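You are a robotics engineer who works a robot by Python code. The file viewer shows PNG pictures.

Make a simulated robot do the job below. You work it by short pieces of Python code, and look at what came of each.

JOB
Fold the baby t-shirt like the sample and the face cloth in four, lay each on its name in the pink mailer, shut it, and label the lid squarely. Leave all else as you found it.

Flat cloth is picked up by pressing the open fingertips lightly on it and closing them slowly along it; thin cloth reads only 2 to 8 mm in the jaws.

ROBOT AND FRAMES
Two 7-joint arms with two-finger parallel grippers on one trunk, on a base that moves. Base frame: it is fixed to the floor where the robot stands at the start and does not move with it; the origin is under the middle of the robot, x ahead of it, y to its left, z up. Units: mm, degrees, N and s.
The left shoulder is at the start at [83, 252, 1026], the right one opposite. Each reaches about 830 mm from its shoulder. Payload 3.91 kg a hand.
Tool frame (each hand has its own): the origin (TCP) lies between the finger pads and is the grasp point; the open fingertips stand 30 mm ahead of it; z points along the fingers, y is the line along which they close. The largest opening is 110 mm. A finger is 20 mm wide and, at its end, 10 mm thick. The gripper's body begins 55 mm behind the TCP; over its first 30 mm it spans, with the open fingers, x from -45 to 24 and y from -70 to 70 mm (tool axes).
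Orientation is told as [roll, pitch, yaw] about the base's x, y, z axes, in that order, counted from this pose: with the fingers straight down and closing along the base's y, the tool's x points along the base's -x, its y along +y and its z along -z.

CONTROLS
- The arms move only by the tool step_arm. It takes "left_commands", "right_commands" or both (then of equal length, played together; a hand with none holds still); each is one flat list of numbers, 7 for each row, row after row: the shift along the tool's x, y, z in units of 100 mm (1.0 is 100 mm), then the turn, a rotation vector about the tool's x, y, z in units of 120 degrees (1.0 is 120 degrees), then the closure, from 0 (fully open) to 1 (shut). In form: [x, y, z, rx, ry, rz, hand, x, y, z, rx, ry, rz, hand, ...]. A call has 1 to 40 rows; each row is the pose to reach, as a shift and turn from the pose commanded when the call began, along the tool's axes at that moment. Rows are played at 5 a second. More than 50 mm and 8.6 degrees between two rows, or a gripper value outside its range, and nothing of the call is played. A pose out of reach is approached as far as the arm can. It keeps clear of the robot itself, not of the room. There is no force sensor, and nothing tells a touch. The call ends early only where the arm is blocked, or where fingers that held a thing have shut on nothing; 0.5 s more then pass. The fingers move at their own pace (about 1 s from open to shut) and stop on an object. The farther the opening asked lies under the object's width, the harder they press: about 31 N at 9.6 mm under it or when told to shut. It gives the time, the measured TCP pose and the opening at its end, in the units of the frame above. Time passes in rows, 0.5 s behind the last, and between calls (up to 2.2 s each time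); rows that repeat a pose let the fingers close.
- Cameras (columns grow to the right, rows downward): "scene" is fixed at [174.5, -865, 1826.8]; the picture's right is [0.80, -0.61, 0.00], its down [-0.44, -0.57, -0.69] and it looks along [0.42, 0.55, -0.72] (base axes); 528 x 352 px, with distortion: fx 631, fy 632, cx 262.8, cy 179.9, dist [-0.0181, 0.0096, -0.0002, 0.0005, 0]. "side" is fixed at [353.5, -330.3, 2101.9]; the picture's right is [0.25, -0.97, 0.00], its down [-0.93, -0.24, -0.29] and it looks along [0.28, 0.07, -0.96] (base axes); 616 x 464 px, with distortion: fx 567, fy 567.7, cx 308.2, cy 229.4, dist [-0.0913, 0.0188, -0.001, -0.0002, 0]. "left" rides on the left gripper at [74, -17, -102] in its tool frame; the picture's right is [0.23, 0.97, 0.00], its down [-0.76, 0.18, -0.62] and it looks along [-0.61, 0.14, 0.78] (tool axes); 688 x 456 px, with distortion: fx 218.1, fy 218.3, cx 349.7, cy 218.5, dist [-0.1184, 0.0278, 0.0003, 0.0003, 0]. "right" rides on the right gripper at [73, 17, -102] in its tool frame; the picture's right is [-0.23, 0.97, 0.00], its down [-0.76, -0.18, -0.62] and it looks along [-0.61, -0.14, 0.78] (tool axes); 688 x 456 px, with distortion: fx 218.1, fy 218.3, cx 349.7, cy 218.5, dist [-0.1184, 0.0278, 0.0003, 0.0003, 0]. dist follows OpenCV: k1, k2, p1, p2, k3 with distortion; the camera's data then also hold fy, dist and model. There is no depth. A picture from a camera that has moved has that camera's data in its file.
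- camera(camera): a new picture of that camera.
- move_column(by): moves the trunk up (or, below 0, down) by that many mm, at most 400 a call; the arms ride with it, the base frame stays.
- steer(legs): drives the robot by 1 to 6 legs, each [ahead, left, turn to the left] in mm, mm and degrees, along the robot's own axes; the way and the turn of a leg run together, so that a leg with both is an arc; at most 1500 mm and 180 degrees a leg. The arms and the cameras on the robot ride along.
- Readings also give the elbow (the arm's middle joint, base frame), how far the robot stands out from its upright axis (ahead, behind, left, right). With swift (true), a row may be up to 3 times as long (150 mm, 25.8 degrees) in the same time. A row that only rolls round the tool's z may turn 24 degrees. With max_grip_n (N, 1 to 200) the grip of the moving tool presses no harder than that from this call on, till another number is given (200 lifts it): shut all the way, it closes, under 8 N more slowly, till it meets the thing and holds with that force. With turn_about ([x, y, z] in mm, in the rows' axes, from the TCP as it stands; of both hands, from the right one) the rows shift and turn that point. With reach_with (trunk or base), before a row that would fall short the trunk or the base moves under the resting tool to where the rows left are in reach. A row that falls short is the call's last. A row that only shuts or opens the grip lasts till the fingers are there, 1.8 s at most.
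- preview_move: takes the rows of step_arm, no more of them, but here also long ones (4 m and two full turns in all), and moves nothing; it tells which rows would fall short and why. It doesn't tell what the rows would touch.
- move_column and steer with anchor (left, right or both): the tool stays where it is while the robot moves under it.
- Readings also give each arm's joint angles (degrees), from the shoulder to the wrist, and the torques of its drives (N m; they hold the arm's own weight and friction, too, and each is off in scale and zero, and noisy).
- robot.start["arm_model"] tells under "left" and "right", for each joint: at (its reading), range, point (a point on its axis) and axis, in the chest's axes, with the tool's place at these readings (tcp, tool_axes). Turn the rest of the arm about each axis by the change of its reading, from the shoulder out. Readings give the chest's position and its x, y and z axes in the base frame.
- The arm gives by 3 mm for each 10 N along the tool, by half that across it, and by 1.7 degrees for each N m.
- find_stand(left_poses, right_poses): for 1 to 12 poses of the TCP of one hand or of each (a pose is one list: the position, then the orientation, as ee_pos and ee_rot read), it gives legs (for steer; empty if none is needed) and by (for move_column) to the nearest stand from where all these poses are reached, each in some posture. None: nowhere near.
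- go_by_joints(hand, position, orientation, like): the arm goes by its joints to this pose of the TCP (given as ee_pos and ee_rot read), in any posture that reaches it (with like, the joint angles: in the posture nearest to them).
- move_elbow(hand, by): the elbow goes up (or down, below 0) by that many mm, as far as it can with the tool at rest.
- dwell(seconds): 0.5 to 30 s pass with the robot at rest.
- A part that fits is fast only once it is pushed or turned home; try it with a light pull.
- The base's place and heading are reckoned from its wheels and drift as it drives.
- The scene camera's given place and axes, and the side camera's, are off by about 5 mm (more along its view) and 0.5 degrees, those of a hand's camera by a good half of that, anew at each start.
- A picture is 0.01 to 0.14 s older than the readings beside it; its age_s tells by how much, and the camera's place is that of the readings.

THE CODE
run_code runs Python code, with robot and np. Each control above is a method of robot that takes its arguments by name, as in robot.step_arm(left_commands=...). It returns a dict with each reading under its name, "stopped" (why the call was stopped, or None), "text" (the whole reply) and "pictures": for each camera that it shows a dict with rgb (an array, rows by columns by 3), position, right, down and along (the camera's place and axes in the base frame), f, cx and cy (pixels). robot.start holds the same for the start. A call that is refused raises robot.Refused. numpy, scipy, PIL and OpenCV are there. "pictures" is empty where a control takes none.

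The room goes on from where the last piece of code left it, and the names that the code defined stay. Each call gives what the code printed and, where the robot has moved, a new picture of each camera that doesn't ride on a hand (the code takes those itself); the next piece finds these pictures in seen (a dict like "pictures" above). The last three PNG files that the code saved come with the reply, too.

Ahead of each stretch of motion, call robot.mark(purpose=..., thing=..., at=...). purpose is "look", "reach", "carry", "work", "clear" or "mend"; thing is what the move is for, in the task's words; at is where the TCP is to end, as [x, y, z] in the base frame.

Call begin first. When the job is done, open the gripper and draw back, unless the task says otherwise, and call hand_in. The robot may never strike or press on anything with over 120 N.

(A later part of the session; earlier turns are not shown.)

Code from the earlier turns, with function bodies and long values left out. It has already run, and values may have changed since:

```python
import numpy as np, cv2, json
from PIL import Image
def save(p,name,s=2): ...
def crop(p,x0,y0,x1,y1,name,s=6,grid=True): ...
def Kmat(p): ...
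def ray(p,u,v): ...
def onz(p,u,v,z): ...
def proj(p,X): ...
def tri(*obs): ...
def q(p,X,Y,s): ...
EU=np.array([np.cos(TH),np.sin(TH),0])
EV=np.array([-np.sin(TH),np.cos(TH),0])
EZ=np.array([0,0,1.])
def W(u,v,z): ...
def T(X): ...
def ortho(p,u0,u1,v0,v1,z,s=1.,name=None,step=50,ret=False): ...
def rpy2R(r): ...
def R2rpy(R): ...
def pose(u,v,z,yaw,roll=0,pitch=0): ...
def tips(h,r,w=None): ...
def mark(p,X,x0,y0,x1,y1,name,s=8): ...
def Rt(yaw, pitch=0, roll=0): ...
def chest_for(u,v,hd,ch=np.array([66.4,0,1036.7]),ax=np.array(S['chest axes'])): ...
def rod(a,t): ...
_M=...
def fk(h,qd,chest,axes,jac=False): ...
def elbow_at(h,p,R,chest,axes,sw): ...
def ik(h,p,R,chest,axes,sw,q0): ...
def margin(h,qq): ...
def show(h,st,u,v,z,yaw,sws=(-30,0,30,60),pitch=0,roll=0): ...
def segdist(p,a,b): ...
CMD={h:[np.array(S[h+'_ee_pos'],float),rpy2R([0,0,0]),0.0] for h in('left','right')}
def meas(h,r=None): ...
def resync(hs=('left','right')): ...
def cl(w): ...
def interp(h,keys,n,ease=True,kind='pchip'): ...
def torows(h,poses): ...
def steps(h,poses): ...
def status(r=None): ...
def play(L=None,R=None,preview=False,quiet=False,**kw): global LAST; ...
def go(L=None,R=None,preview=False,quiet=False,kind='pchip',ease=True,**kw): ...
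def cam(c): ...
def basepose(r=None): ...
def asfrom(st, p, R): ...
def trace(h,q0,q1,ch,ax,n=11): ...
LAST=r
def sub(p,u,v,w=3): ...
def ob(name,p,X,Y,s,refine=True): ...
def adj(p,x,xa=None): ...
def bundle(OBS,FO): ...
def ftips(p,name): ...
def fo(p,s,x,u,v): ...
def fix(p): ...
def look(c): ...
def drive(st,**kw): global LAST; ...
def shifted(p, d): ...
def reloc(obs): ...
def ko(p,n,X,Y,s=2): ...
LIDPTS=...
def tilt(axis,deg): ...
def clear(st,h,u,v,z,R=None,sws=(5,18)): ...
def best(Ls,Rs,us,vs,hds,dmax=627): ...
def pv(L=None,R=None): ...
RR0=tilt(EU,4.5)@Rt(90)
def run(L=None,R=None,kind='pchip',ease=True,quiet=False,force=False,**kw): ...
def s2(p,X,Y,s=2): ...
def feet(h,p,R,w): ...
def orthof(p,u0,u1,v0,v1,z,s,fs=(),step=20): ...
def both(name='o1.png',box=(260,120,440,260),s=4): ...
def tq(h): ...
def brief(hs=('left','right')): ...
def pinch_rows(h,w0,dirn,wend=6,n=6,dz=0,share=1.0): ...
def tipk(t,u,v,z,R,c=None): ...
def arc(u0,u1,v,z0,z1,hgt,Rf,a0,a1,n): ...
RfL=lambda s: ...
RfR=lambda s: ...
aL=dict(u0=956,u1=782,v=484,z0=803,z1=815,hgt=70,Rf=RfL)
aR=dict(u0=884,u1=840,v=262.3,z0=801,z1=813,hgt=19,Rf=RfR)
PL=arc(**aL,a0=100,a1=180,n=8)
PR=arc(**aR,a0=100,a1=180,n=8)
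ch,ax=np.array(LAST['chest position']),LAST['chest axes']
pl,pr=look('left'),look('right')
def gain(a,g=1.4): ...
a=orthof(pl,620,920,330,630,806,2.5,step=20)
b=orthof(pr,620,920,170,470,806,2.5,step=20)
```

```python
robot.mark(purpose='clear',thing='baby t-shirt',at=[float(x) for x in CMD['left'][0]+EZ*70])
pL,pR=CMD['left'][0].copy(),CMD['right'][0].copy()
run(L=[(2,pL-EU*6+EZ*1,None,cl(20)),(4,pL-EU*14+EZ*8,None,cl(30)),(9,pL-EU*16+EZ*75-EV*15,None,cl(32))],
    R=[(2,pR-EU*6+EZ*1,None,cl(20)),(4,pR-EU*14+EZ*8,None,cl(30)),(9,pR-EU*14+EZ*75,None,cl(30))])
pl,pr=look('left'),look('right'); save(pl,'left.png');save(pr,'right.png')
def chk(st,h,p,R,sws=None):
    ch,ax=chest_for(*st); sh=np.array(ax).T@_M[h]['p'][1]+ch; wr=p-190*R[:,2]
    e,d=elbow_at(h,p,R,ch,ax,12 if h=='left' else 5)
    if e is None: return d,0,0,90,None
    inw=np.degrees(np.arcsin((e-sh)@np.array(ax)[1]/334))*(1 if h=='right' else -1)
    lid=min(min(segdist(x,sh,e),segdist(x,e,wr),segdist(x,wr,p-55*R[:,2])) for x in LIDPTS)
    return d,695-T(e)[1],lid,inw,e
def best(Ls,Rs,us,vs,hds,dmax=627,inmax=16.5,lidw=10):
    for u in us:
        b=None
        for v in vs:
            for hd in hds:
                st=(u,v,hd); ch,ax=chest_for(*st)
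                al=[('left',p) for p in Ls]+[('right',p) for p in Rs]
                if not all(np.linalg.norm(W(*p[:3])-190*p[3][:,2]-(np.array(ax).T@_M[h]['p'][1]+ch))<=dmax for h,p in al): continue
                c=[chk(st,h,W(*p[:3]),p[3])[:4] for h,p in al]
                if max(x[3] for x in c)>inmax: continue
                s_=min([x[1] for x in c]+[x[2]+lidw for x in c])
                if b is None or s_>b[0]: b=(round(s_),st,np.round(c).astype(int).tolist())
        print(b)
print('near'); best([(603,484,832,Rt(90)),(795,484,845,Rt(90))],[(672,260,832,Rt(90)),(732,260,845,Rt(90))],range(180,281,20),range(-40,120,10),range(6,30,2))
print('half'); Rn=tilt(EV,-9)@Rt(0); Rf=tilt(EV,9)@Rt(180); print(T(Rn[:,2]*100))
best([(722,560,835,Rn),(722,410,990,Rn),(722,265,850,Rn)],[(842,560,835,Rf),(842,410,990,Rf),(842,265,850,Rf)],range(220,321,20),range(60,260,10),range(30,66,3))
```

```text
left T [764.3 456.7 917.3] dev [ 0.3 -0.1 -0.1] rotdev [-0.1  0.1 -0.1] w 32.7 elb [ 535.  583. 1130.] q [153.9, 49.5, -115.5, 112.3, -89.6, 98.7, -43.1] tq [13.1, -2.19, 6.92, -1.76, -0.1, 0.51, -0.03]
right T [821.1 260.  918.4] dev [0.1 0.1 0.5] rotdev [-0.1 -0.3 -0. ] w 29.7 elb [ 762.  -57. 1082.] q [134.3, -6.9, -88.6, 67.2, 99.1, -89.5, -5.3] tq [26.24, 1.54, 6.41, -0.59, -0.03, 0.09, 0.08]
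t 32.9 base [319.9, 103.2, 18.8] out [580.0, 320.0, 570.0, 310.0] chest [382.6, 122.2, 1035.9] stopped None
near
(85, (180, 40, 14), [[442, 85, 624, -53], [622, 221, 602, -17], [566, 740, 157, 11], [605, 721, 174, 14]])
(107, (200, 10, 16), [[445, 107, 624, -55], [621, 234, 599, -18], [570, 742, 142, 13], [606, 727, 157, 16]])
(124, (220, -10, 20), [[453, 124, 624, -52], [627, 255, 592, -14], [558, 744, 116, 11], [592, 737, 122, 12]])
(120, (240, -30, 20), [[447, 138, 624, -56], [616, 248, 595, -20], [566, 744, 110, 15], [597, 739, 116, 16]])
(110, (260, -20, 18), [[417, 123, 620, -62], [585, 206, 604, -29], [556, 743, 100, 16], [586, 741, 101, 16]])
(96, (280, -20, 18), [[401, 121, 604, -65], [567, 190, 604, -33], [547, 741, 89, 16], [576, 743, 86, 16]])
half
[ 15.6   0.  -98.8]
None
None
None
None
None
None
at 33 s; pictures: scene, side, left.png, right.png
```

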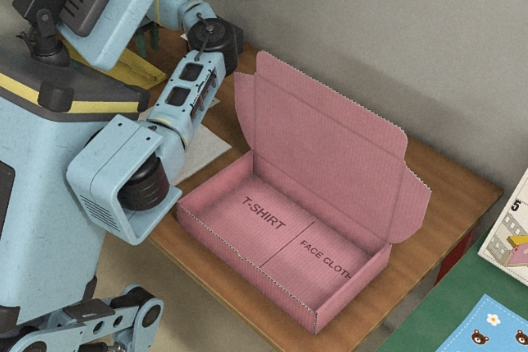

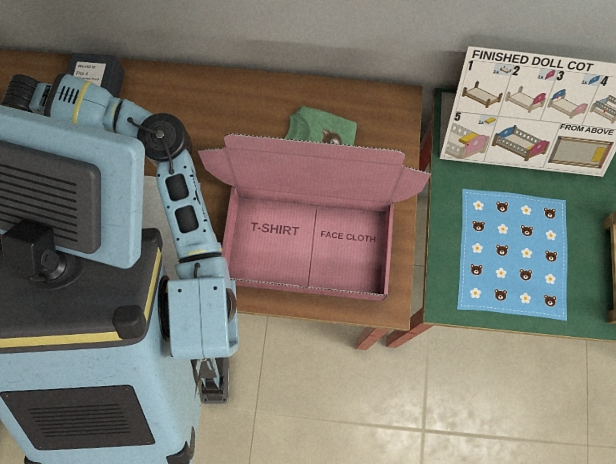

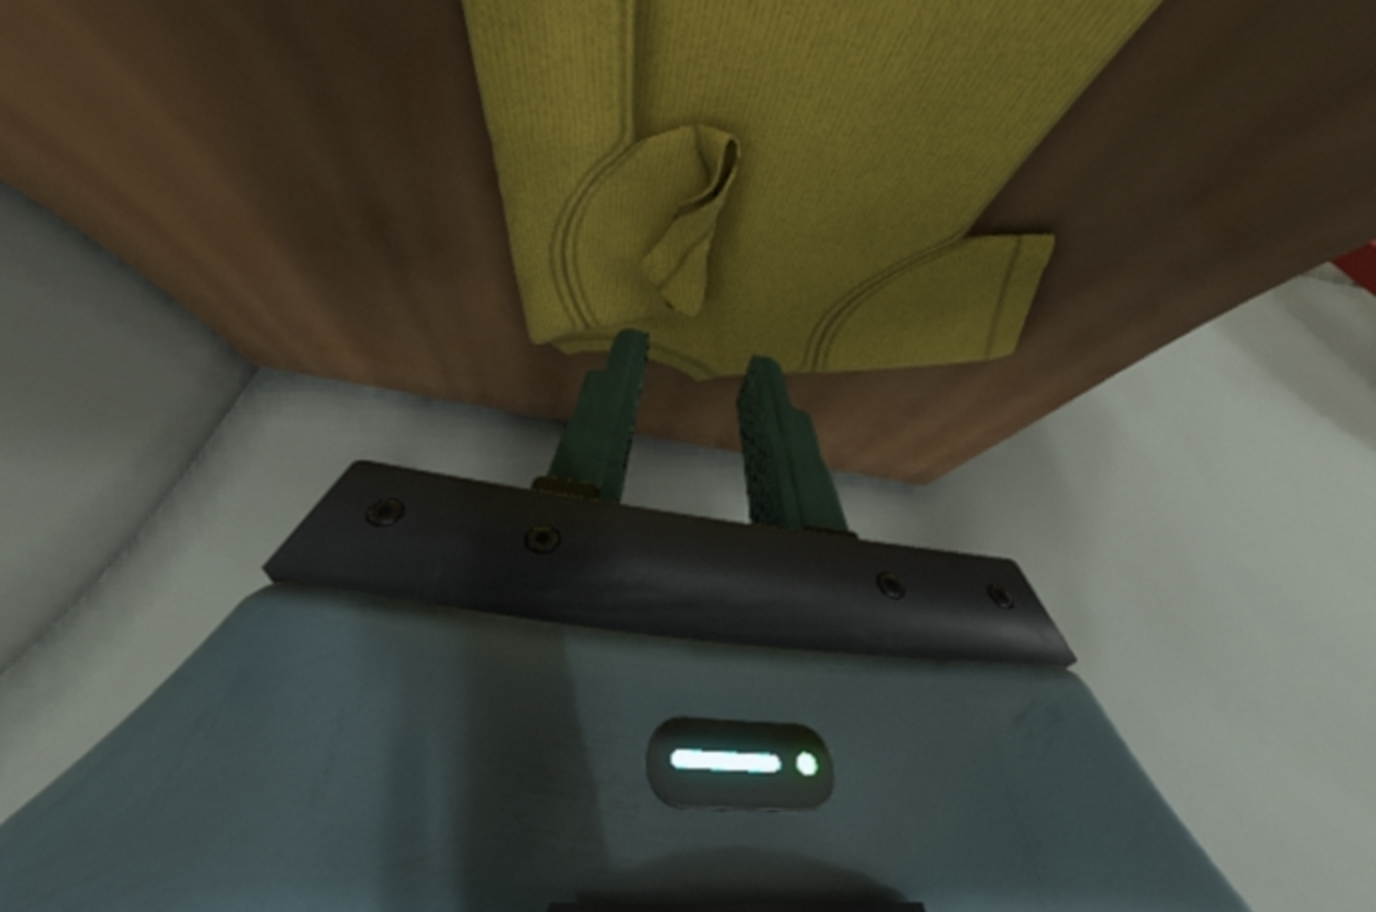

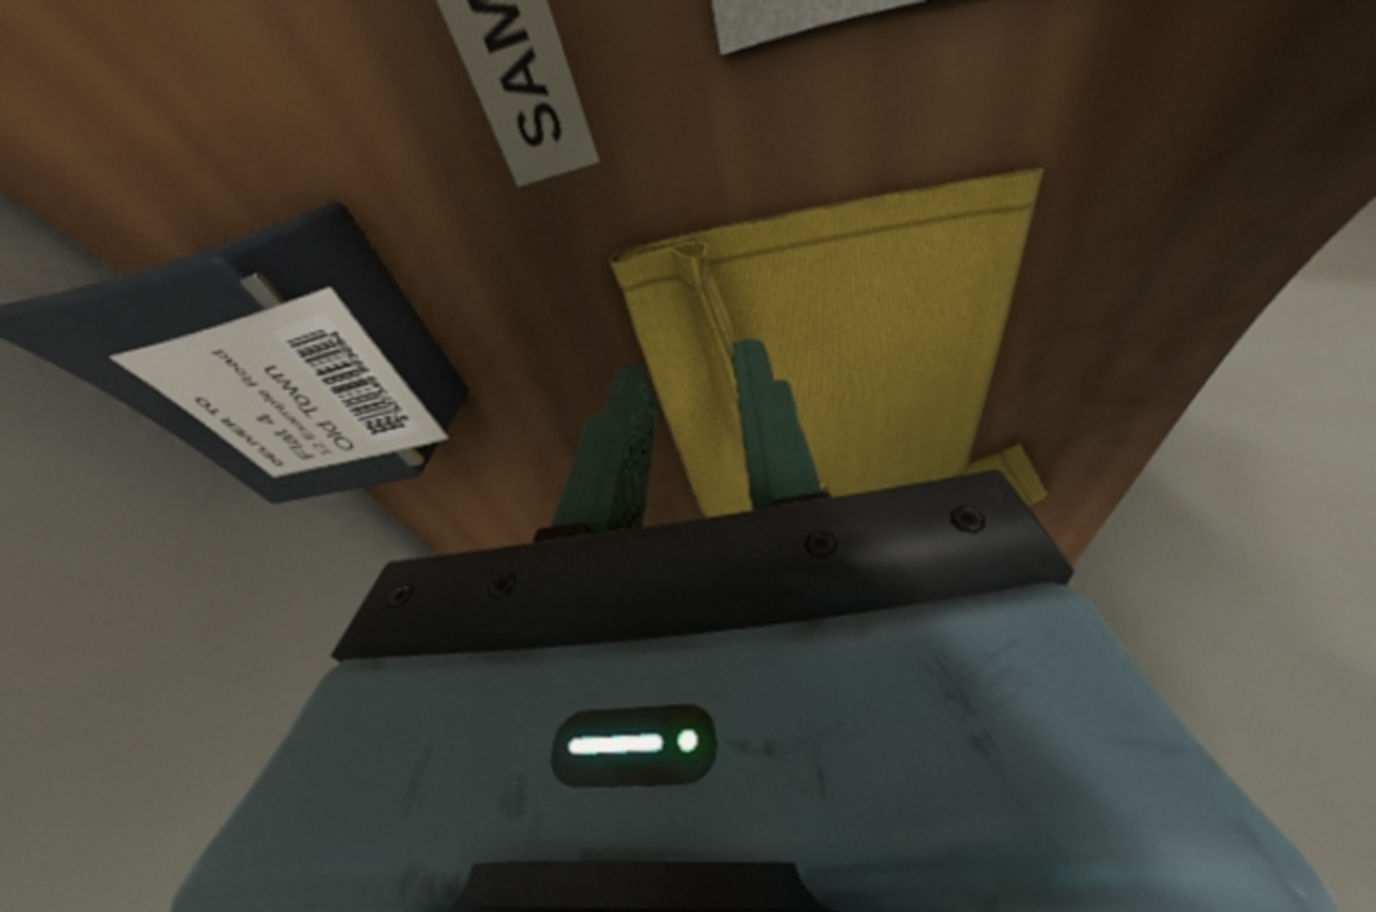

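```python
r=robot.camera(camera='left'); print(r['text'][:600])
status()
pl,pr=look('left'),look('right')
a=orthof(pl,540,920,330,630,806,2.4,step=20); b=orthof(pr,540,920,170,470,804,2.4,step=20)
Image.fromarray(gain(np.hstack([a,b]))).save('o1.png')
x,y=both('o2.png',(270,50,410,190),5)
```

```text
taken
left T [764.3 456.7 917.3] dev [ 0.3 -0.1 -0.1] rotdev [-0.1  0.1 -0.1] w 32.7 elb [ 535.  583. 1130.] q [153.9, 49.5, -115.5, 112.3, -89.6, 98.7, -43.1] tq [13.1, -2.19, 6.92, -1.76, -0.1, 0.51, -0.03]
right T [821.1 260.  918.4] dev [0.1 0.1 0.5] rotdev [-0.1 -0.3 -0. ] w 29.7 elb [ 762.  -57. 1082.] q [134.3, -6.9, -88.6, 67.2, 99.1, -89.5, -5.3] tq [26.24, 1.54, 6.41, -0.59, -0.03, 0.09, 0.08]
t 32.9 base [319.9, 103.2, 18.8] out [580.0, 320.0, 570.0, 310.0] chest [382.6, 122.2, 1035.9] stopped None
at 33 s; pictures: o1.png, o2.png
```

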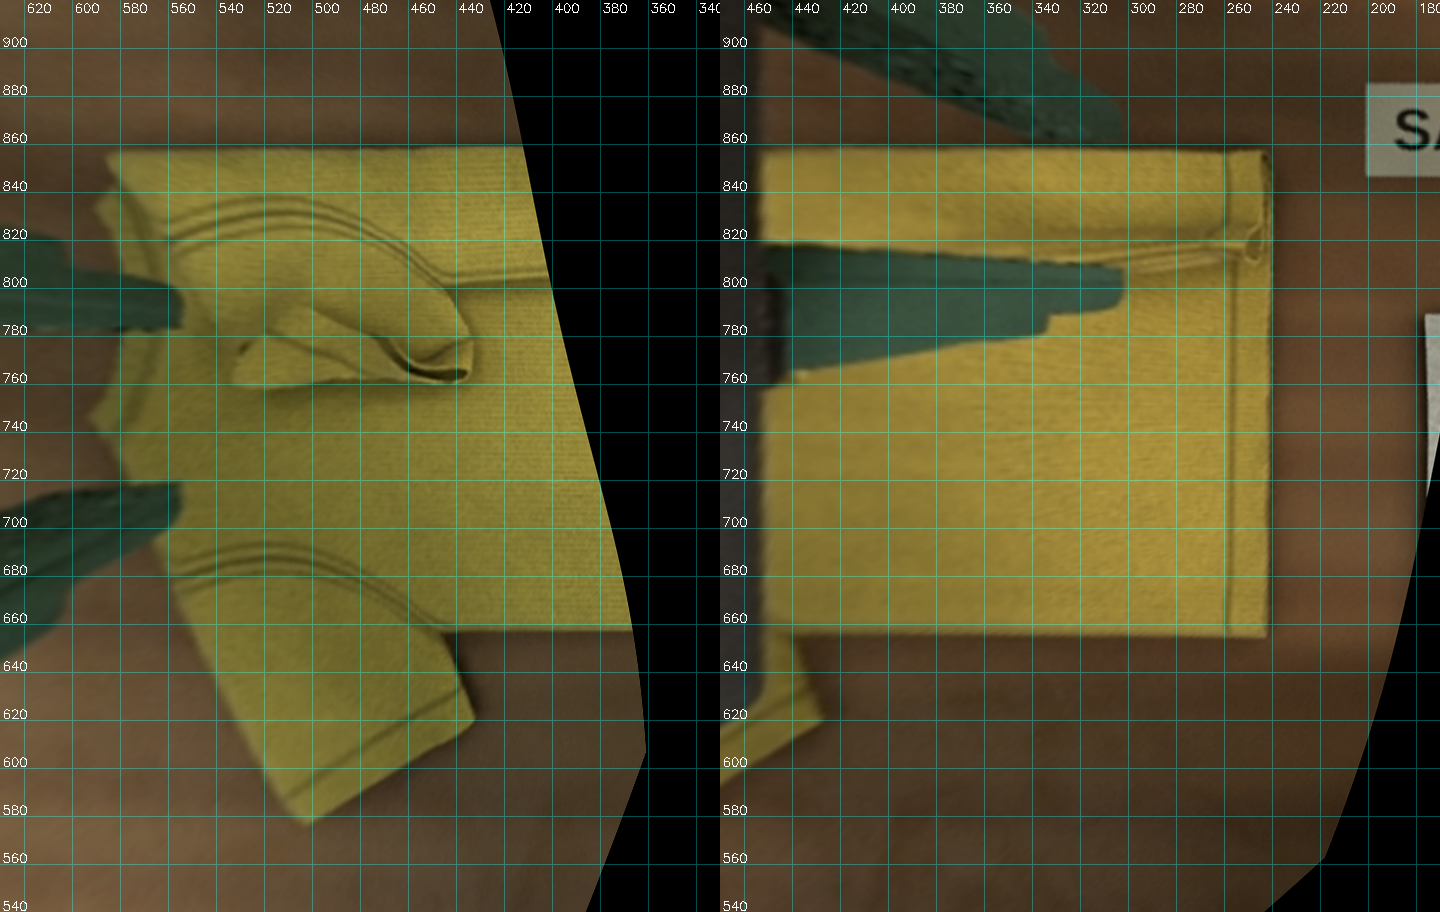

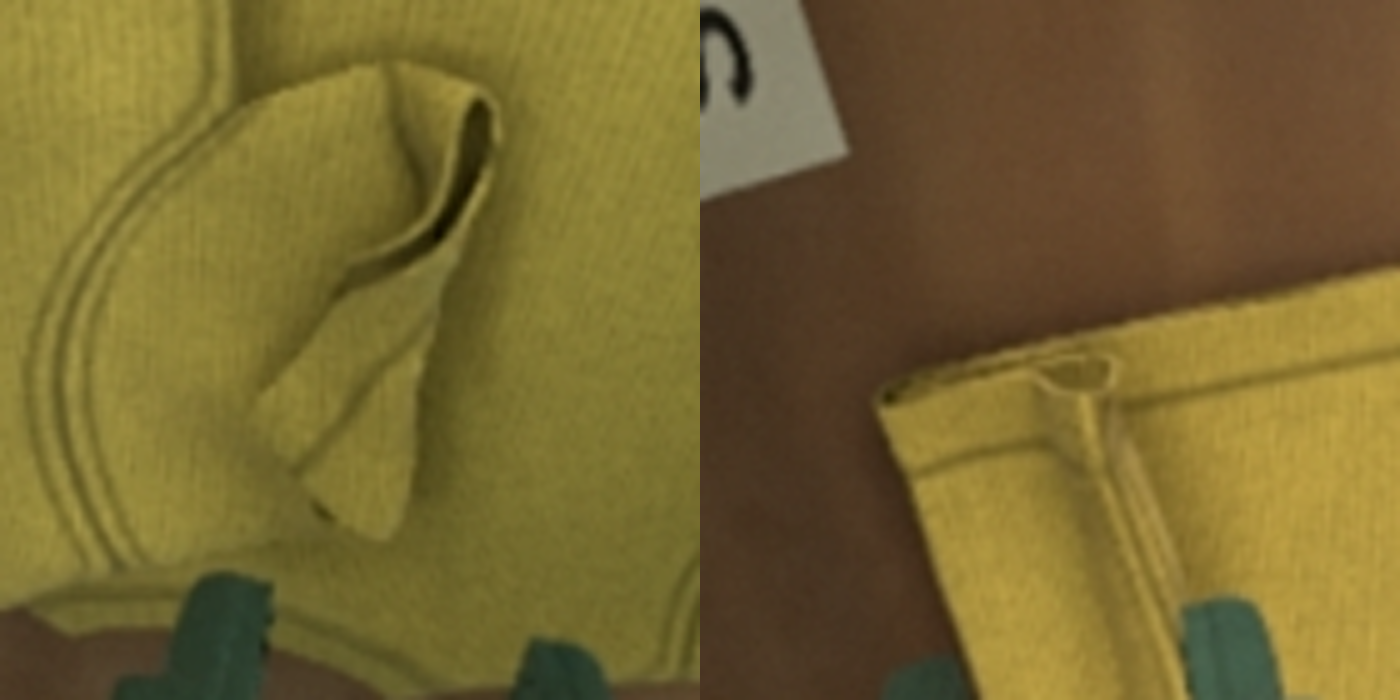

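```python
def shoulder(st,h):
    a=np.radians(st[2]); s=1 if h=='left' else -1
    return np.array([st[0]+83*np.cos(a)-s*252*np.sin(a),st[1]+83*np.sin(a)+s*252*np.cos(a),1025.])
LIDT=np.array([T(x) for x in LIDPTS])
def segd(Pp,a,b):
    t=np.clip((Pp-a)@(b-a)/((b-a)@(b-a)),0,1); return np.linalg.norm(Pp-a-t[:,None]*(b-a),axis=1).min()
def chk2(st,h,wr,tcp=None):
    sh=shoulder(st,h); d=np.linalg.norm(wr-sh); s=1 if h=='left' else -1
    if d>641: return d,0,0,90,sh
    n=(wr-sh)/d; a=(334.1**2-309**2+d*d)/(2*d); r=np.sqrt(334.1**2-a*a); out=np.cross(EZ,n)*s; out/=np.linalg.norm(out); up=EZ-n*n[2]; up/=np.linalg.norm(up)
    sw=np.radians(12 if h=='left' else 5); e=sh+a*n+r*(np.cos(sw)*out+np.sin(sw)*up)
    hd=np.radians(st[2]); inw=-s*np.degrees(np.arcsin((e-sh)@np.array([-np.sin(hd),np.cos(hd),0])/334.1))
    return d,695-e[1],min(segd(LIDT,sh,e),segd(LIDT,e,wr)),inw,e
def torso_u(st):
    a=np.radians(st[2]); return max(st[0]+60*np.cos(a)+s*175*np.sin(a) for s in(-1,1))
def search(Ls,Rs,us,vs,hds,dmax=627,inmax=16.5,top=6,lidw=10,dmin=330):
    wl=[('left',np.array(p[:3])-190*T(p[3][:,2]*1000)/1000) for p in Ls]+[('right',np.array(p[:3])-190*T(p[3][:,2]*1000)/1000) for p in Rs]; res=[]
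    for u in us:
        for v in vs:
            for hd in hds:
                st=(u,v,hd)
                if torso_u(st)>455 or not all(dmin<=np.linalg.norm(w-shoulder(st,h))<=dmax for h,w in wl): continue
                c=[chk2(st,h,w)[:4] for h,w in wl]
                if max(x[3] for x in c)>inmax: continue
                res.append((round(min([x[1] for x in c]+[x[2]+lidw for x in c])),st,np.round(c).astype(int).tolist()))
    res.sort(key=lambda x:-x[0])
    for r_ in res[:top]: print(r_)
    print('n',len(res)); return res
Rn=tilt(EV,-12)@Rt(0); Rf=tilt(EV,4)@Rt(180)
G=(range(200,361,10),range(-40,300,10),range(0,66,2))
print('start'); a=search([(728,560,835,Rn)],[(838,560,835,Rf)],*G,top=4)
print('start+apex'); a=search([(728,560,835,Rn),(728,420,965,Rn)],[(838,560,835,Rf),(838,420,965,Rf)],*G,top=4)
print('apex+end'); a=search([(728,420,965,Rn),(728,265,850,Rn)],[(838,420,965,Rf),(838,265,850,Rf)],*G,top=4)
print('all'); a=search([(728,560,835,Rn),(728,265,850,Rn)],[(838,560,835,Rf),(838,265,850,Rf)],*G,top=4)
```

```text
start
(146, (260, 130, 52), [[613, 146, 684, 15], [622, 429, 289, -9]])
(143, (270, 120, 52), [[607, 143, 684, 13], [625, 429, 278, -7]])
(136, (260, 140, 52), [[610, 136, 684, 15], [614, 432, 292, -12]])
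(133, (270, 130, 52), [[604, 133, 684, 13], [617, 433, 281, -10]])
n 984
start+apex
(110, (280, 130, 50), [[585, 110, 684, 6], [566, 158, 553, 15], [620, 432, 273, -6], [523, 580, 207, -34]])
(101, (280, 140, 50), [[582, 101, 684, 7], [565, 152, 553, 16], [612, 435, 277, -9], [515, 581, 211, -36]])
(99, (270, 140, 48), [[582, 99, 684, 5], [567, 151, 553, 14], [626, 427, 285, -3], [530, 580, 212, -32]])
(93, (280, 150, 50), [[578, 93, 684, 7], [564, 146, 553, 16], [603, 438, 281, -12], [508, 581, 214, -37]])
n 527
apex+end
(97, (230, 150, 32), [[537, 108, 553, -2], [541, 198, 391, 16], [620, 545, 257, -1], [505, 727, 87, -34]])
(96, (230, 160, 30), [[528, 96, 553, -4], [536, 190, 391, 15], [622, 542, 263, 1], [509, 725, 89, -32]])
(95, (230, 130, 34), [[546, 127, 553, -1], [544, 210, 391, 16], [625, 543, 254, 0], [508, 729, 85, -34]])
(95, (240, 140, 32), [[527, 106, 553, -5], [529, 194, 391, 14], [620, 548, 248, 1], [503, 730, 85, -33]])
n 1387
all
(-75, (310, 240, 26), [[418, -75, 684, -28], [478, 137, 391, 16], [622, 426, 304, 15], [416, 737, 89, -42]])
(-79, (320, 240, 26), [[408, -79, 684, -29], [469, 134, 391, 16], [616, 430, 296, 14], [408, 737, 91, -42]])
(-89, (320, 250, 24), [[398, -89, 684, -31], [467, 132, 391, 15], [617, 429, 302, 16], [412, 737, 90, -40]])
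(-102, (330, 260, 22), [[378, -102, 684, -33], [457, 128, 391, 14], [612, 431, 301, 16], [407, 737, 91, -39]])
n 10
at 33 s; pictures: none, as the robot has not moved
```

```python
robot.mark(purpose='reach',thing='baby t-shirt, near sleeve and hem corner',at=[float(x) for x in W(606,486,833)])
drive((222,-6,20))
N1={c:look(c) for c in('left','right')}
a=orthof(N1['left'],540,920,330,630,802,2.4,step=20); b=orthof(N1['right'],540,920,170,470,802,2.4,step=20)
Image.fromarray(gain(np.hstack([a,b]))).save('o1.png')
```

```text
leg [-122.  -29.] 9.9
left T [578.4 466.  917. ] dev [0. 0. 0.] rotdev [0. 0. 0.] w 32.7 elb [ 331.  551. 1130.] q [153.9, 49.5, -115.5, 112.3, -89.6, 98.8, -43.1] tq [12.57, -2.79, 6.77, -1.75, -0.18, 0.42, 0.02]
right T [668.7 281.8 918. ] dev [0. 0. 0.] rotdev [0. 0. 0.] w 29.7 elb [ 665.  -40. 1081.] q [134.2, -6.9, -88.5, 66.9, 99.2, -89.7, -5.5] tq [26.81, 1.97, 5.96, -0.51, 0.05, 0.06, 0.05]
t 34.7 base [221.9, 28.7, 28.6] out [580.0, 320.0, 570.0, 310.0] chest [279.0, 57.4, 1036.1] stopped None
stand [223.7  -5.2   0. ] 19.900000000000002
at 35 s; pictures: scene, side, o1.png
```

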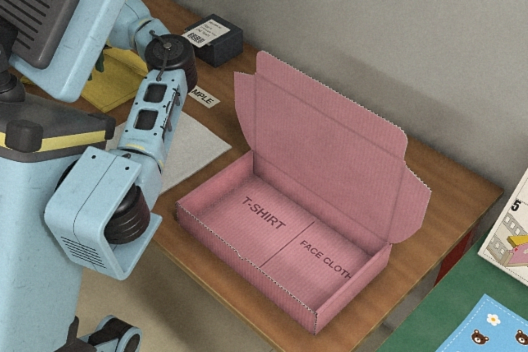

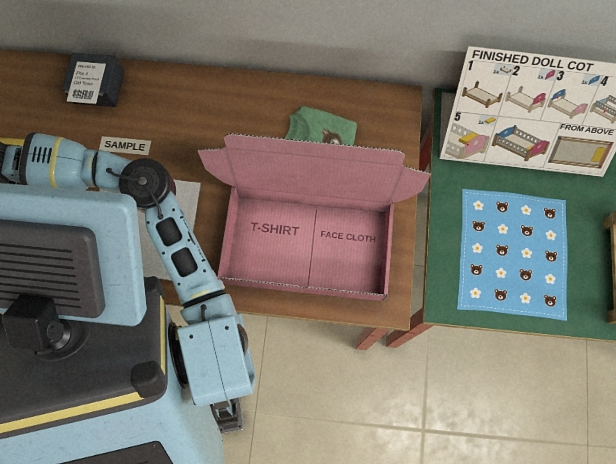

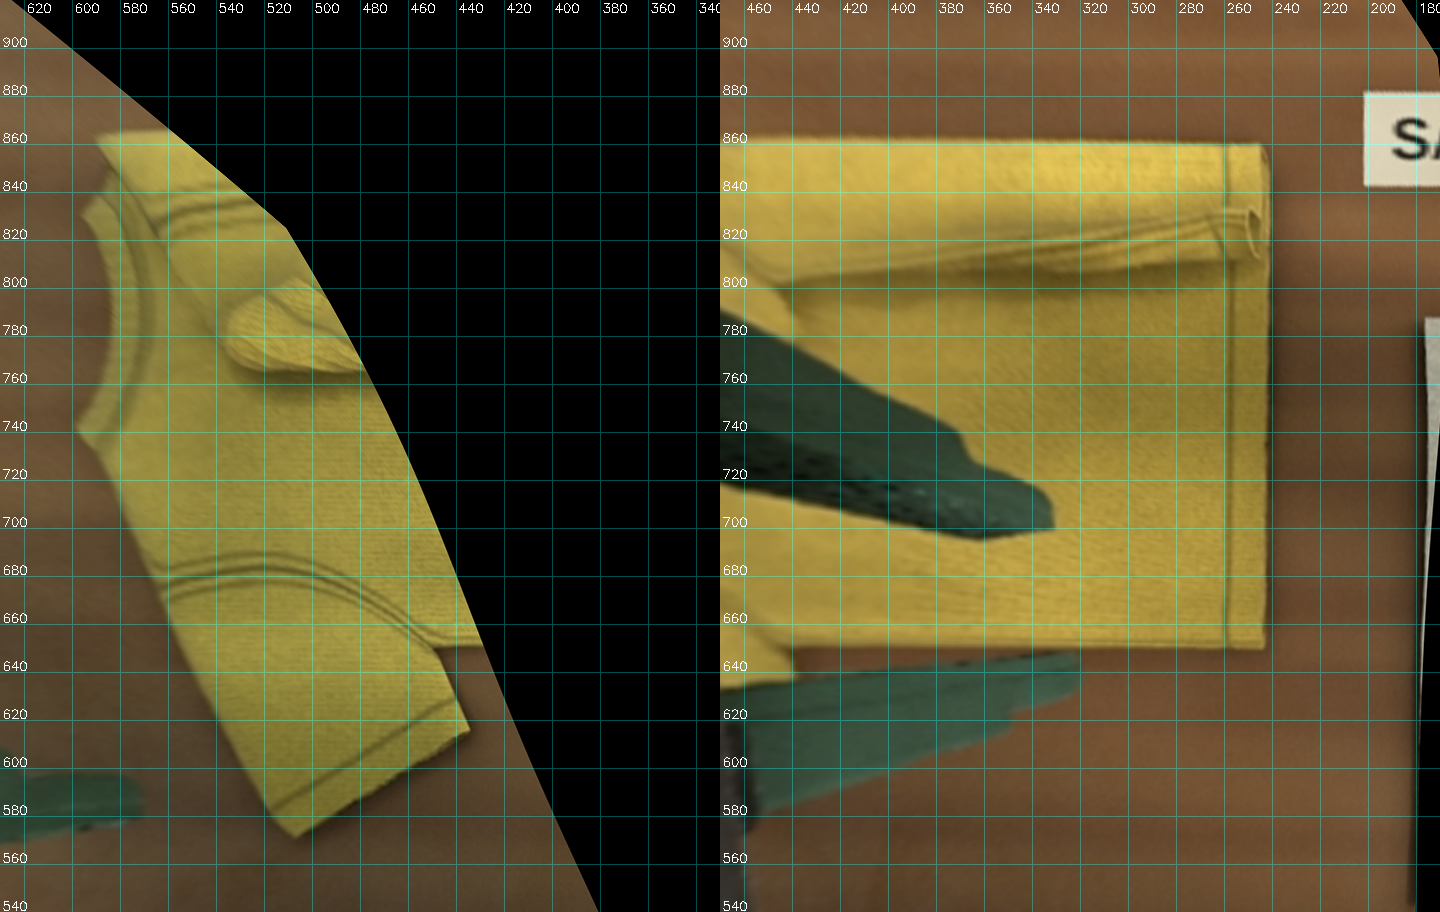

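```python
def settle(hs,lo=1.2,hi=3.0,want=1.8,n=3):
    for i in range(n):
        dv={h:meas(h)[0][2]-CMD[h][0][2] for h in hs}
        k={h:([(1,CMD[h][0]-EZ*(want-dv[h]+(0.7 if dv[h]<0.7 else 0)),None,None)] if h in hs and not lo<=dv[h]<=hi else None) for h in('left','right')}
        if not any(k.values()): break
        go(L=k['left'],R=k['right'],quiet=True); brief(hs)
run(L=[(7,W(602,490,850),tilt(EU,2)@Rt(90),cl(26)),(9,W(603,492,836),Rt(90),None),(11,W(603,492,831.5),None,None)],
    R=[(7,W(668,263,850),Rt(90),cl(24)),(9,W(668,262,834),None,None),(11,W(668,262,829.3),None,None)])
settle(('left','right'))
both();
```

```text
left T [602.5 491.3 832.4] dev [-0.5 -0.7  0.9] rotdev [0.2 0.1 0.1] w 25.7 elb [ 309.  573. 1071.] q [140.4, 56.9, -112.0, 100.6, -83.0, 80.3, -68.6] tq [13.0, -1.47, 7.16, -0.5, 0.13, 0.18, -0.01]
right T [667.5 261.2 830.8] dev [-0.5 -0.8  1.5] rotdev [ 0.1 -0.4  0.3] w 23.8 elb [ 673.  -46. 1041.] q [127.6, -5.4, -95.4, 71.6, 94.5, -85.7, 6.6] tq [25.67, 0.31, 6.33, -0.26, 0.06, 0.01, 0.11]
t 37.5 base [221.7, 28.5, 28.6] out [590.0, 320.0, 590.0, 310.0] chest [278.3, 56.8, 1036.4] stopped None
l cmd 830.6 dev [-0.6 -0.7  1.4] tq [11.7 -1.8  6.7 -0.4  0.   0. ] w 25.7 | r cmd 829.3 dev [-0.5 -0.8  1.5] tq [25.2  0.5  6.3  0.2  0.1 -0. ] w 23.8
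at 38 s; pictures: scene, side, o1.png
```

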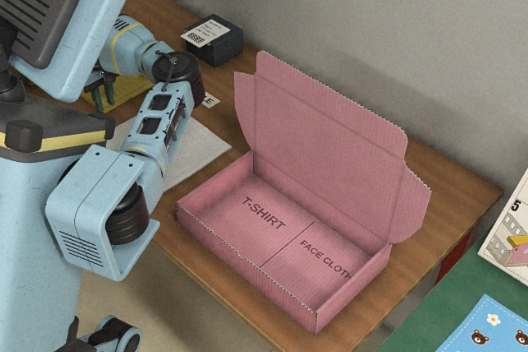

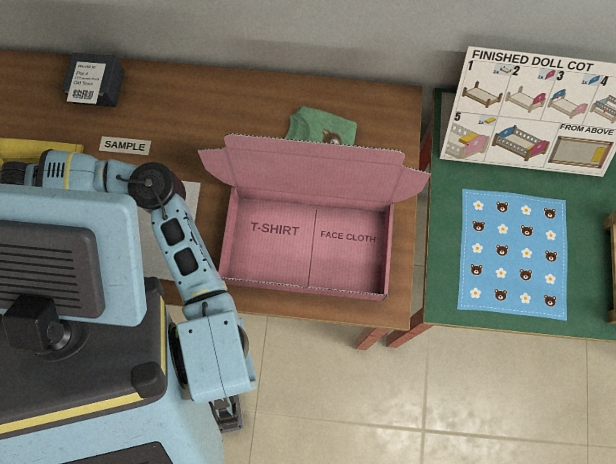

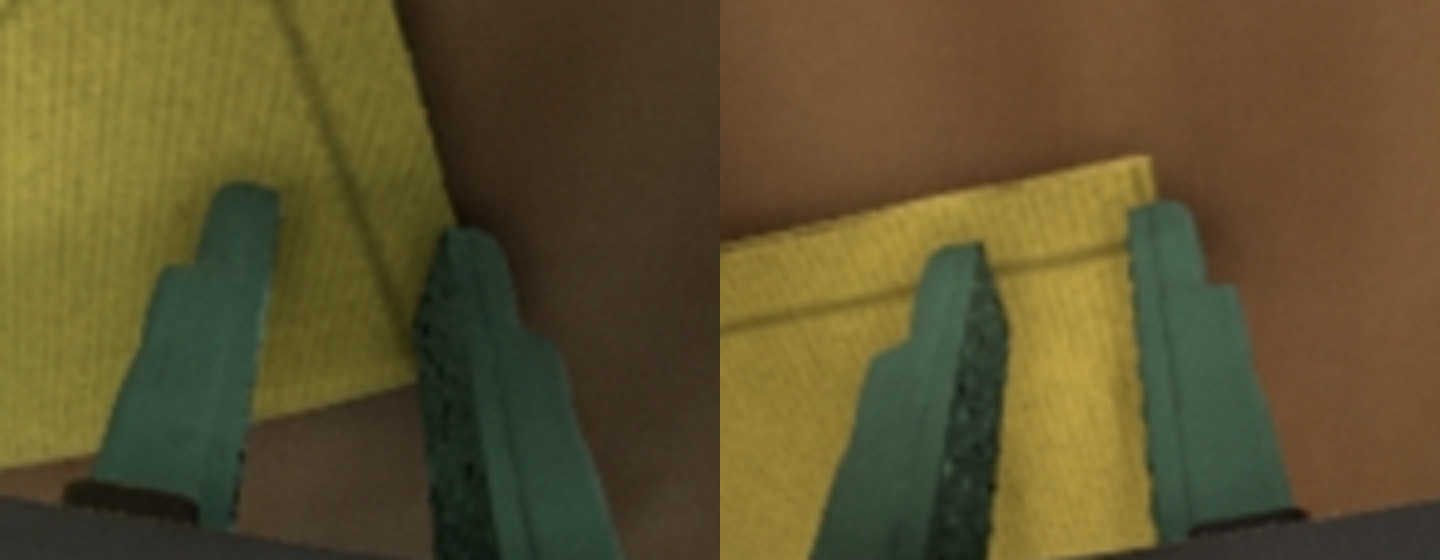

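```python
robot.mark(purpose='work',thing='baby t-shirt: fold the near side in',at=[float(x) for x in W(778,492,848)])
play(pinch_rows('left',26,EU,n=4)[:-1],pinch_rows('right',24,EU,n=4)[:-1])
if 2.5<LAST['left_width']<9 and 2.5<LAST['right_width']<9:
    aL=dict(u0=613,u1=778,v=492,z0=802,z1=819,hgt=66,Rf=lambda s:tilt(EV,-10*s)@Rt(90))
    aR=dict(u0=677,u1=722,v=262,z0=801,z1=811,hgt=20,Rf=lambda s:Rt(90))
    PL=arc(**aL,a0=0,a1=180,n=15);PR=arc(**aR,a0=0,a1=180,n=15)
    t=robot.preview_move(left_commands=torows('left',PL),right_commands=torows('right',PR))['text']; print(t)
    if t.startswith('every'): play(PL,PR)
pl,pr=look('left'),look('right'); save(pl,'left.png');save(pr,'right.png')
a=orthof(pl,620,920,330,630,807,2.5,step=20); b=orthof(pr,620,920,170,470,804,2.5,step=20)
Image.fromarray(gain(np.hstack([a,b]),1.2)).save('o1.png')
```

```text
left T [612.2 491.4 831.9] dev [-0.8 -0.6  1.3] rotdev [-0.   0.1  0.1] w 1.9 elb [ 318.  571. 1071.] q [139.7, 55.4, -111.6, 98.4, -82.6, 80.2, -69.3] tq [12.3, -1.81, 6.61, -0.55, 0.12, 0.16, 0.01]
right T [676.3 261.2 830.4] dev [-0.7 -0.8  1.1] rotdev [ 0.  -0.1  0.3] w 3.8 elb [ 674.  -46. 1040.] q [127.3, -5.4, -95.1, 69.8, 94.6, -86.0, 4.7] tq [25.52, 0.77, 6.04, -0.42, 0.05, -0.02, 0.06]
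t 44.7 base [221.7, 28.5, 28.6] out [600.0, 320.0, 590.0, 310.0] chest [278.2, 56.7, 1036.4] stopped None
at 45 s; pictures: scene, side, left.png, right.png, o1.png
```

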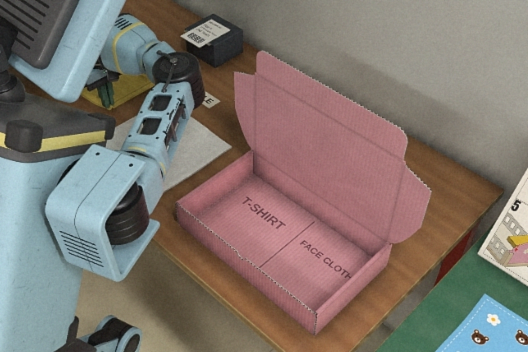

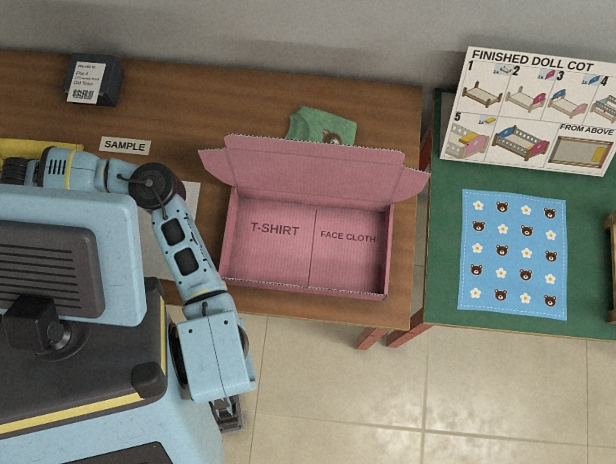

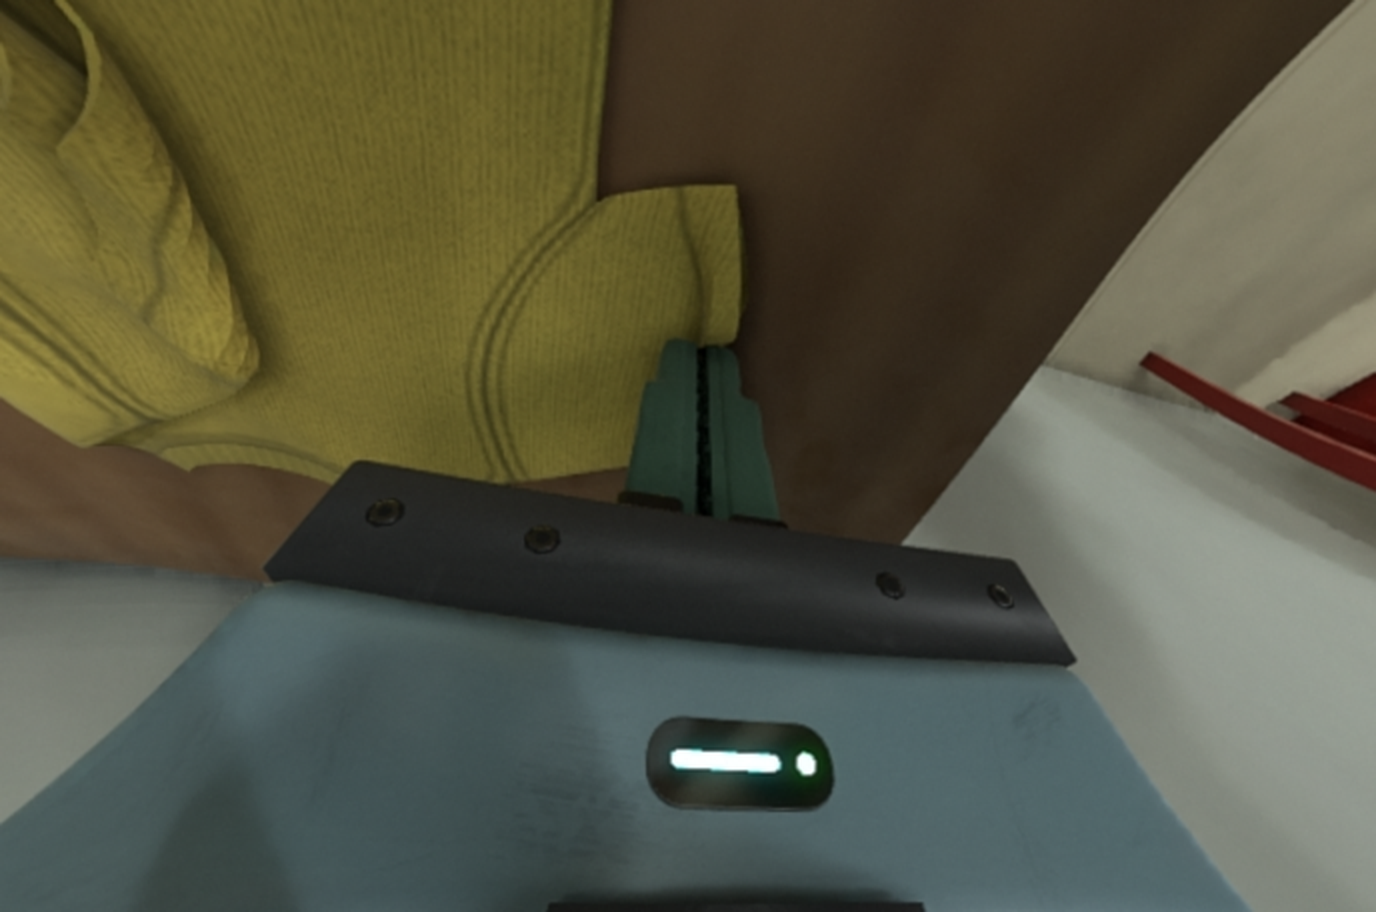

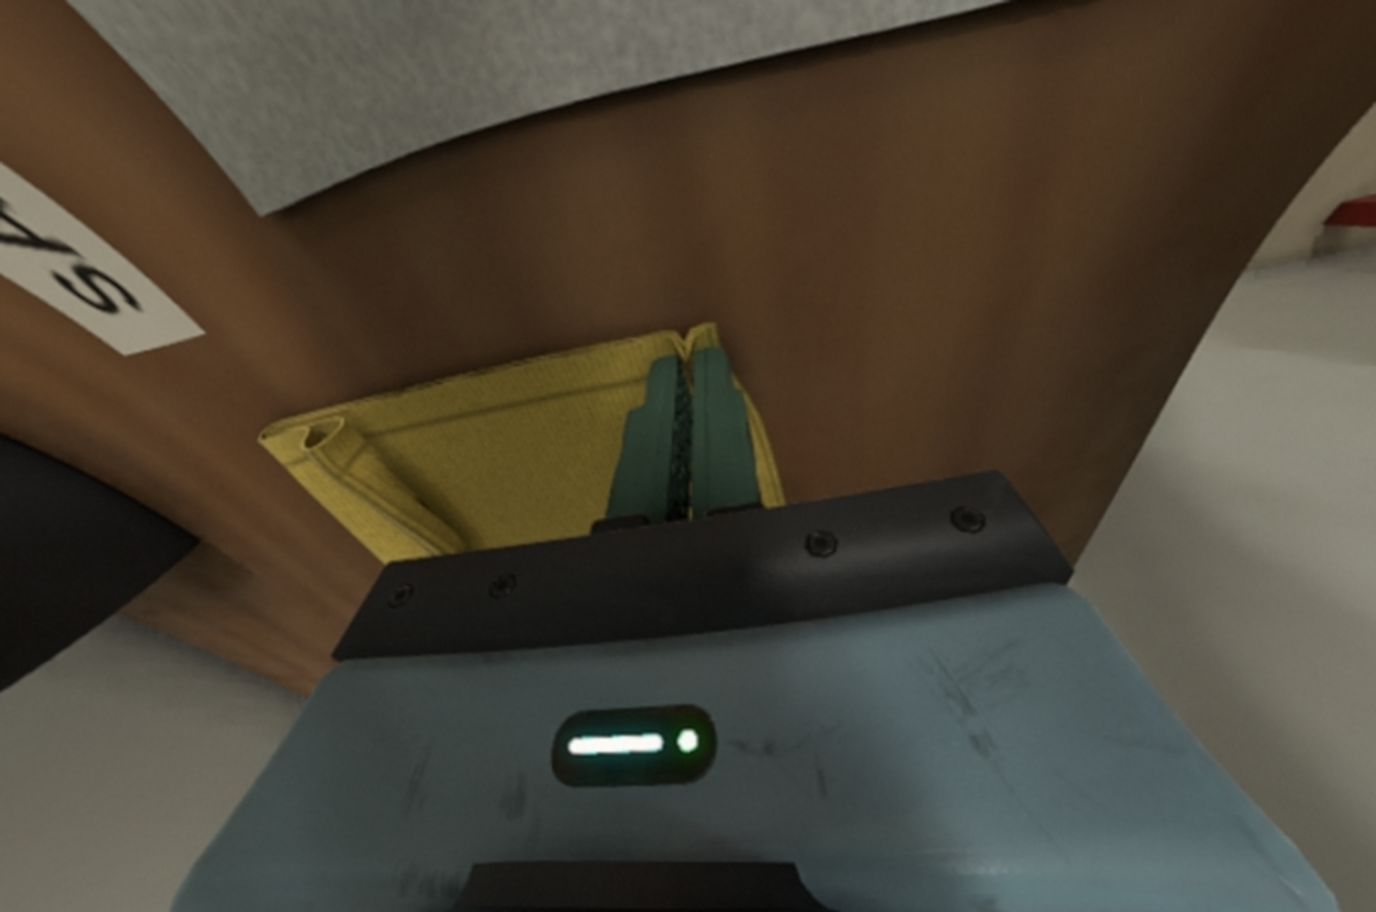

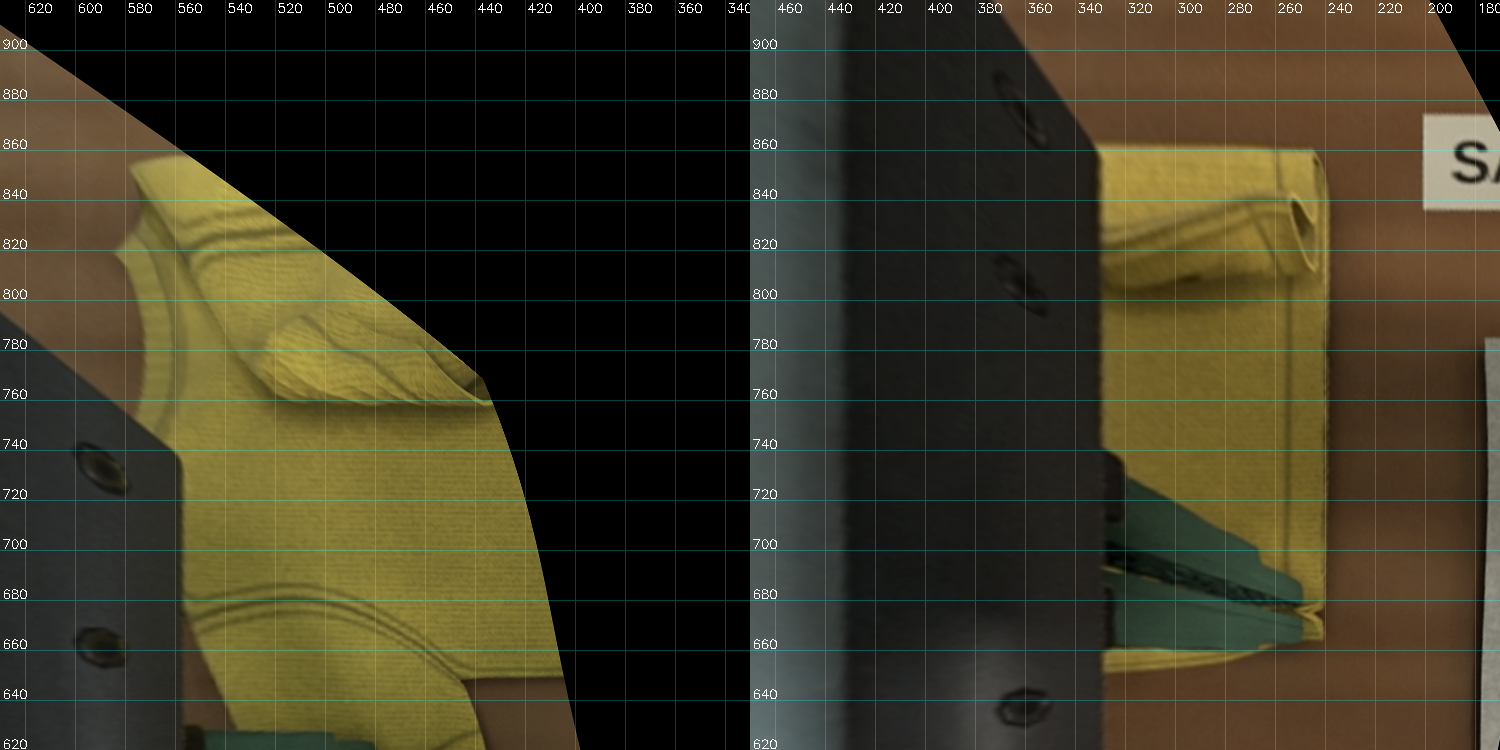

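```python
q_=dict(pl); q_['rgb']=gain(pl['rgb'],1.6); crop(q_,290,80,410,270,'c1.png',6)
print(LAST['text'])
a=orthof(pl,560,700,400,560,802,5,step=20); Image.fromarray(gain(a,1.5)).save('o1.png')
```

```text
clock: 44.7
left_ee_pos: [530.8, 578.3, 831.9]
left_ee_rot: [0.1, 0.0, 98.8]
left_width: 1.9
left_joint angles: [139.7, 55.4, -111.6, 98.4, -82.6, 80.2, -69.3]
left_joint torques: [12.3, -1.81, 6.61, -0.55, 0.12, 0.16, 0.01]
left_elbow: [228.0, 612.1, 1071.0]
right_ee_pos: [629.0, 360.5, 830.4]
right_ee_rot: [-0.1, 0.0, 99.0]
right_width: 3.8
right_joint angles: [127.3, -5.4, -95.1, 69.8, 94.6, -86.0, 4.7]
right_joint torques: [25.52, 0.77, 6.04, -0.42, 0.05, -0.02, 0.06]
right_elbow: [673.0, 56.0, 1040.0]
left joints allow a turn about the tool's z of: [100.0, -240.0]
right joints allow a turn about the tool's z of: [170.0, -170.0]
trunk travel left (down, up): [-285.0, 229.0]
robot x, y, heading: [221.7, 28.5, 28.6]
stands out: [600.0, 320.0, 590.0, 310.0]
chest position: [278.2, 56.7, 1036.4]
chest axes: [[0.7233, 0.3982, -0.5642], [-0.4822, 0.8761, 0.0001], [0.4943, 0.2719, 0.8256]]
at 45 s; pictures: c1.png, o1.png
```

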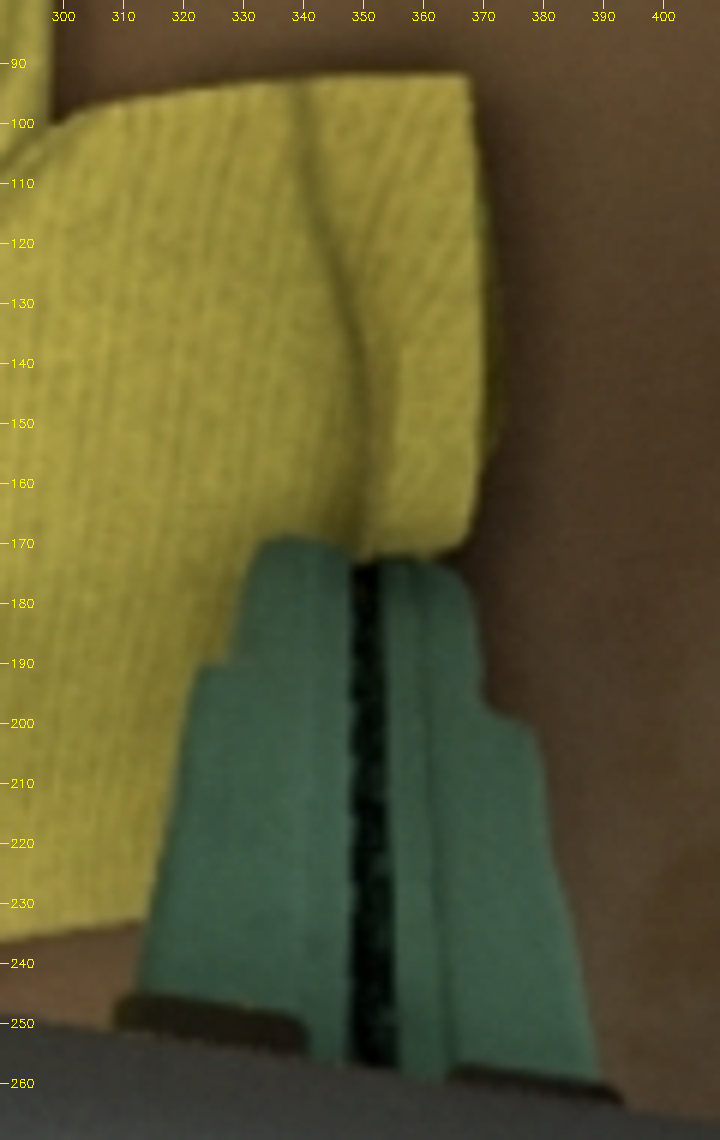

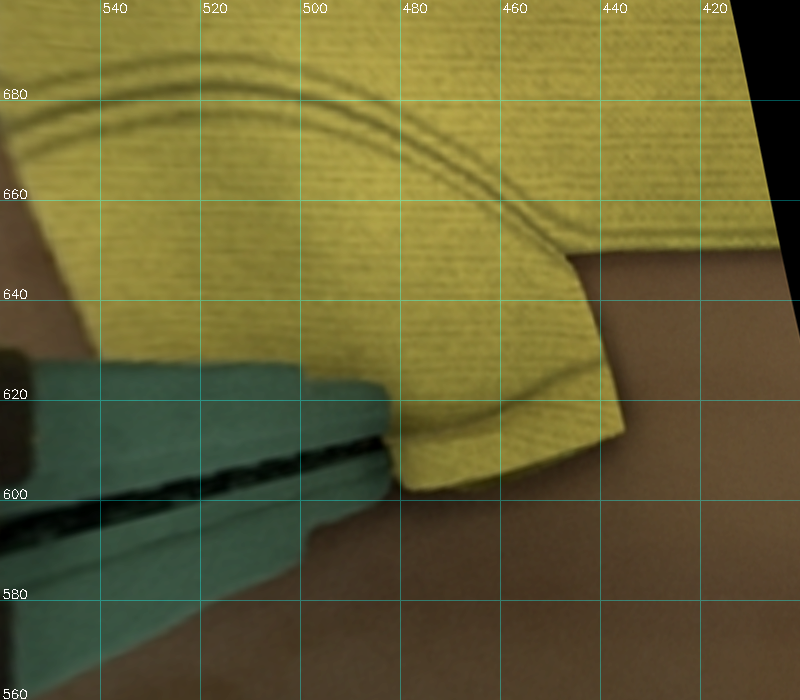

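```python
aL=dict(u0=613,u1=778,v=492,z0=802,z1=819,hgt=66,Rf=lambda s:tilt(EV,-10*s)@Rt(90))
aR=dict(u0=677,u1=722,v=262,z0=801,z1=811,hgt=20,Rf=lambda s:Rt(90))
PL=arc(**aL,a0=0,a1=70,n=7);PR=arc(**aR,a0=0,a1=70,n=7)
play(PL,PR,preview=True); play(PL,PR)
pl,pr=look('left'),look('right'); save(pl,'left.png');save(pr,'right.png')
```

```text
steps [(np.float64(16.2), np.float64(0.7)), (np.float64(5.0), np.float64(0.0))] every row is in reach
left T [664.4 491.4 900.1] dev [-0.8 -0.6  0.6] rotdev [-0.1 -0.   0.1] w 1.9 elb [ 350.  552. 1096.] q [143.7, 48.8, -107.7, 88.0, -78.3, 83.8, -72.9] tq [14.63, -2.1, 7.38, -1.26, -0.02, 0.0, -0.02]
right T [691.5 261.3 852.9] dev [-0.3 -0.7 -0.2] rotdev [0.  0.  0.2] w 3.8 elb [ 673.  -46. 1049.] q [128.9, -5.4, -93.3, 66.8, 95.6, -88.3, 1.9] tq [27.48, 0.95, 6.48, 0.02, -0.05, -0.02, 0.09]
t 46.5 base [221.7, 28.5, 28.6] out [640.0, 320.0, 560.0, 310.0] chest [278.6, 56.9, 1036.3] stopped None
at 47 s; pictures: scene, side, left.png, right.png
```

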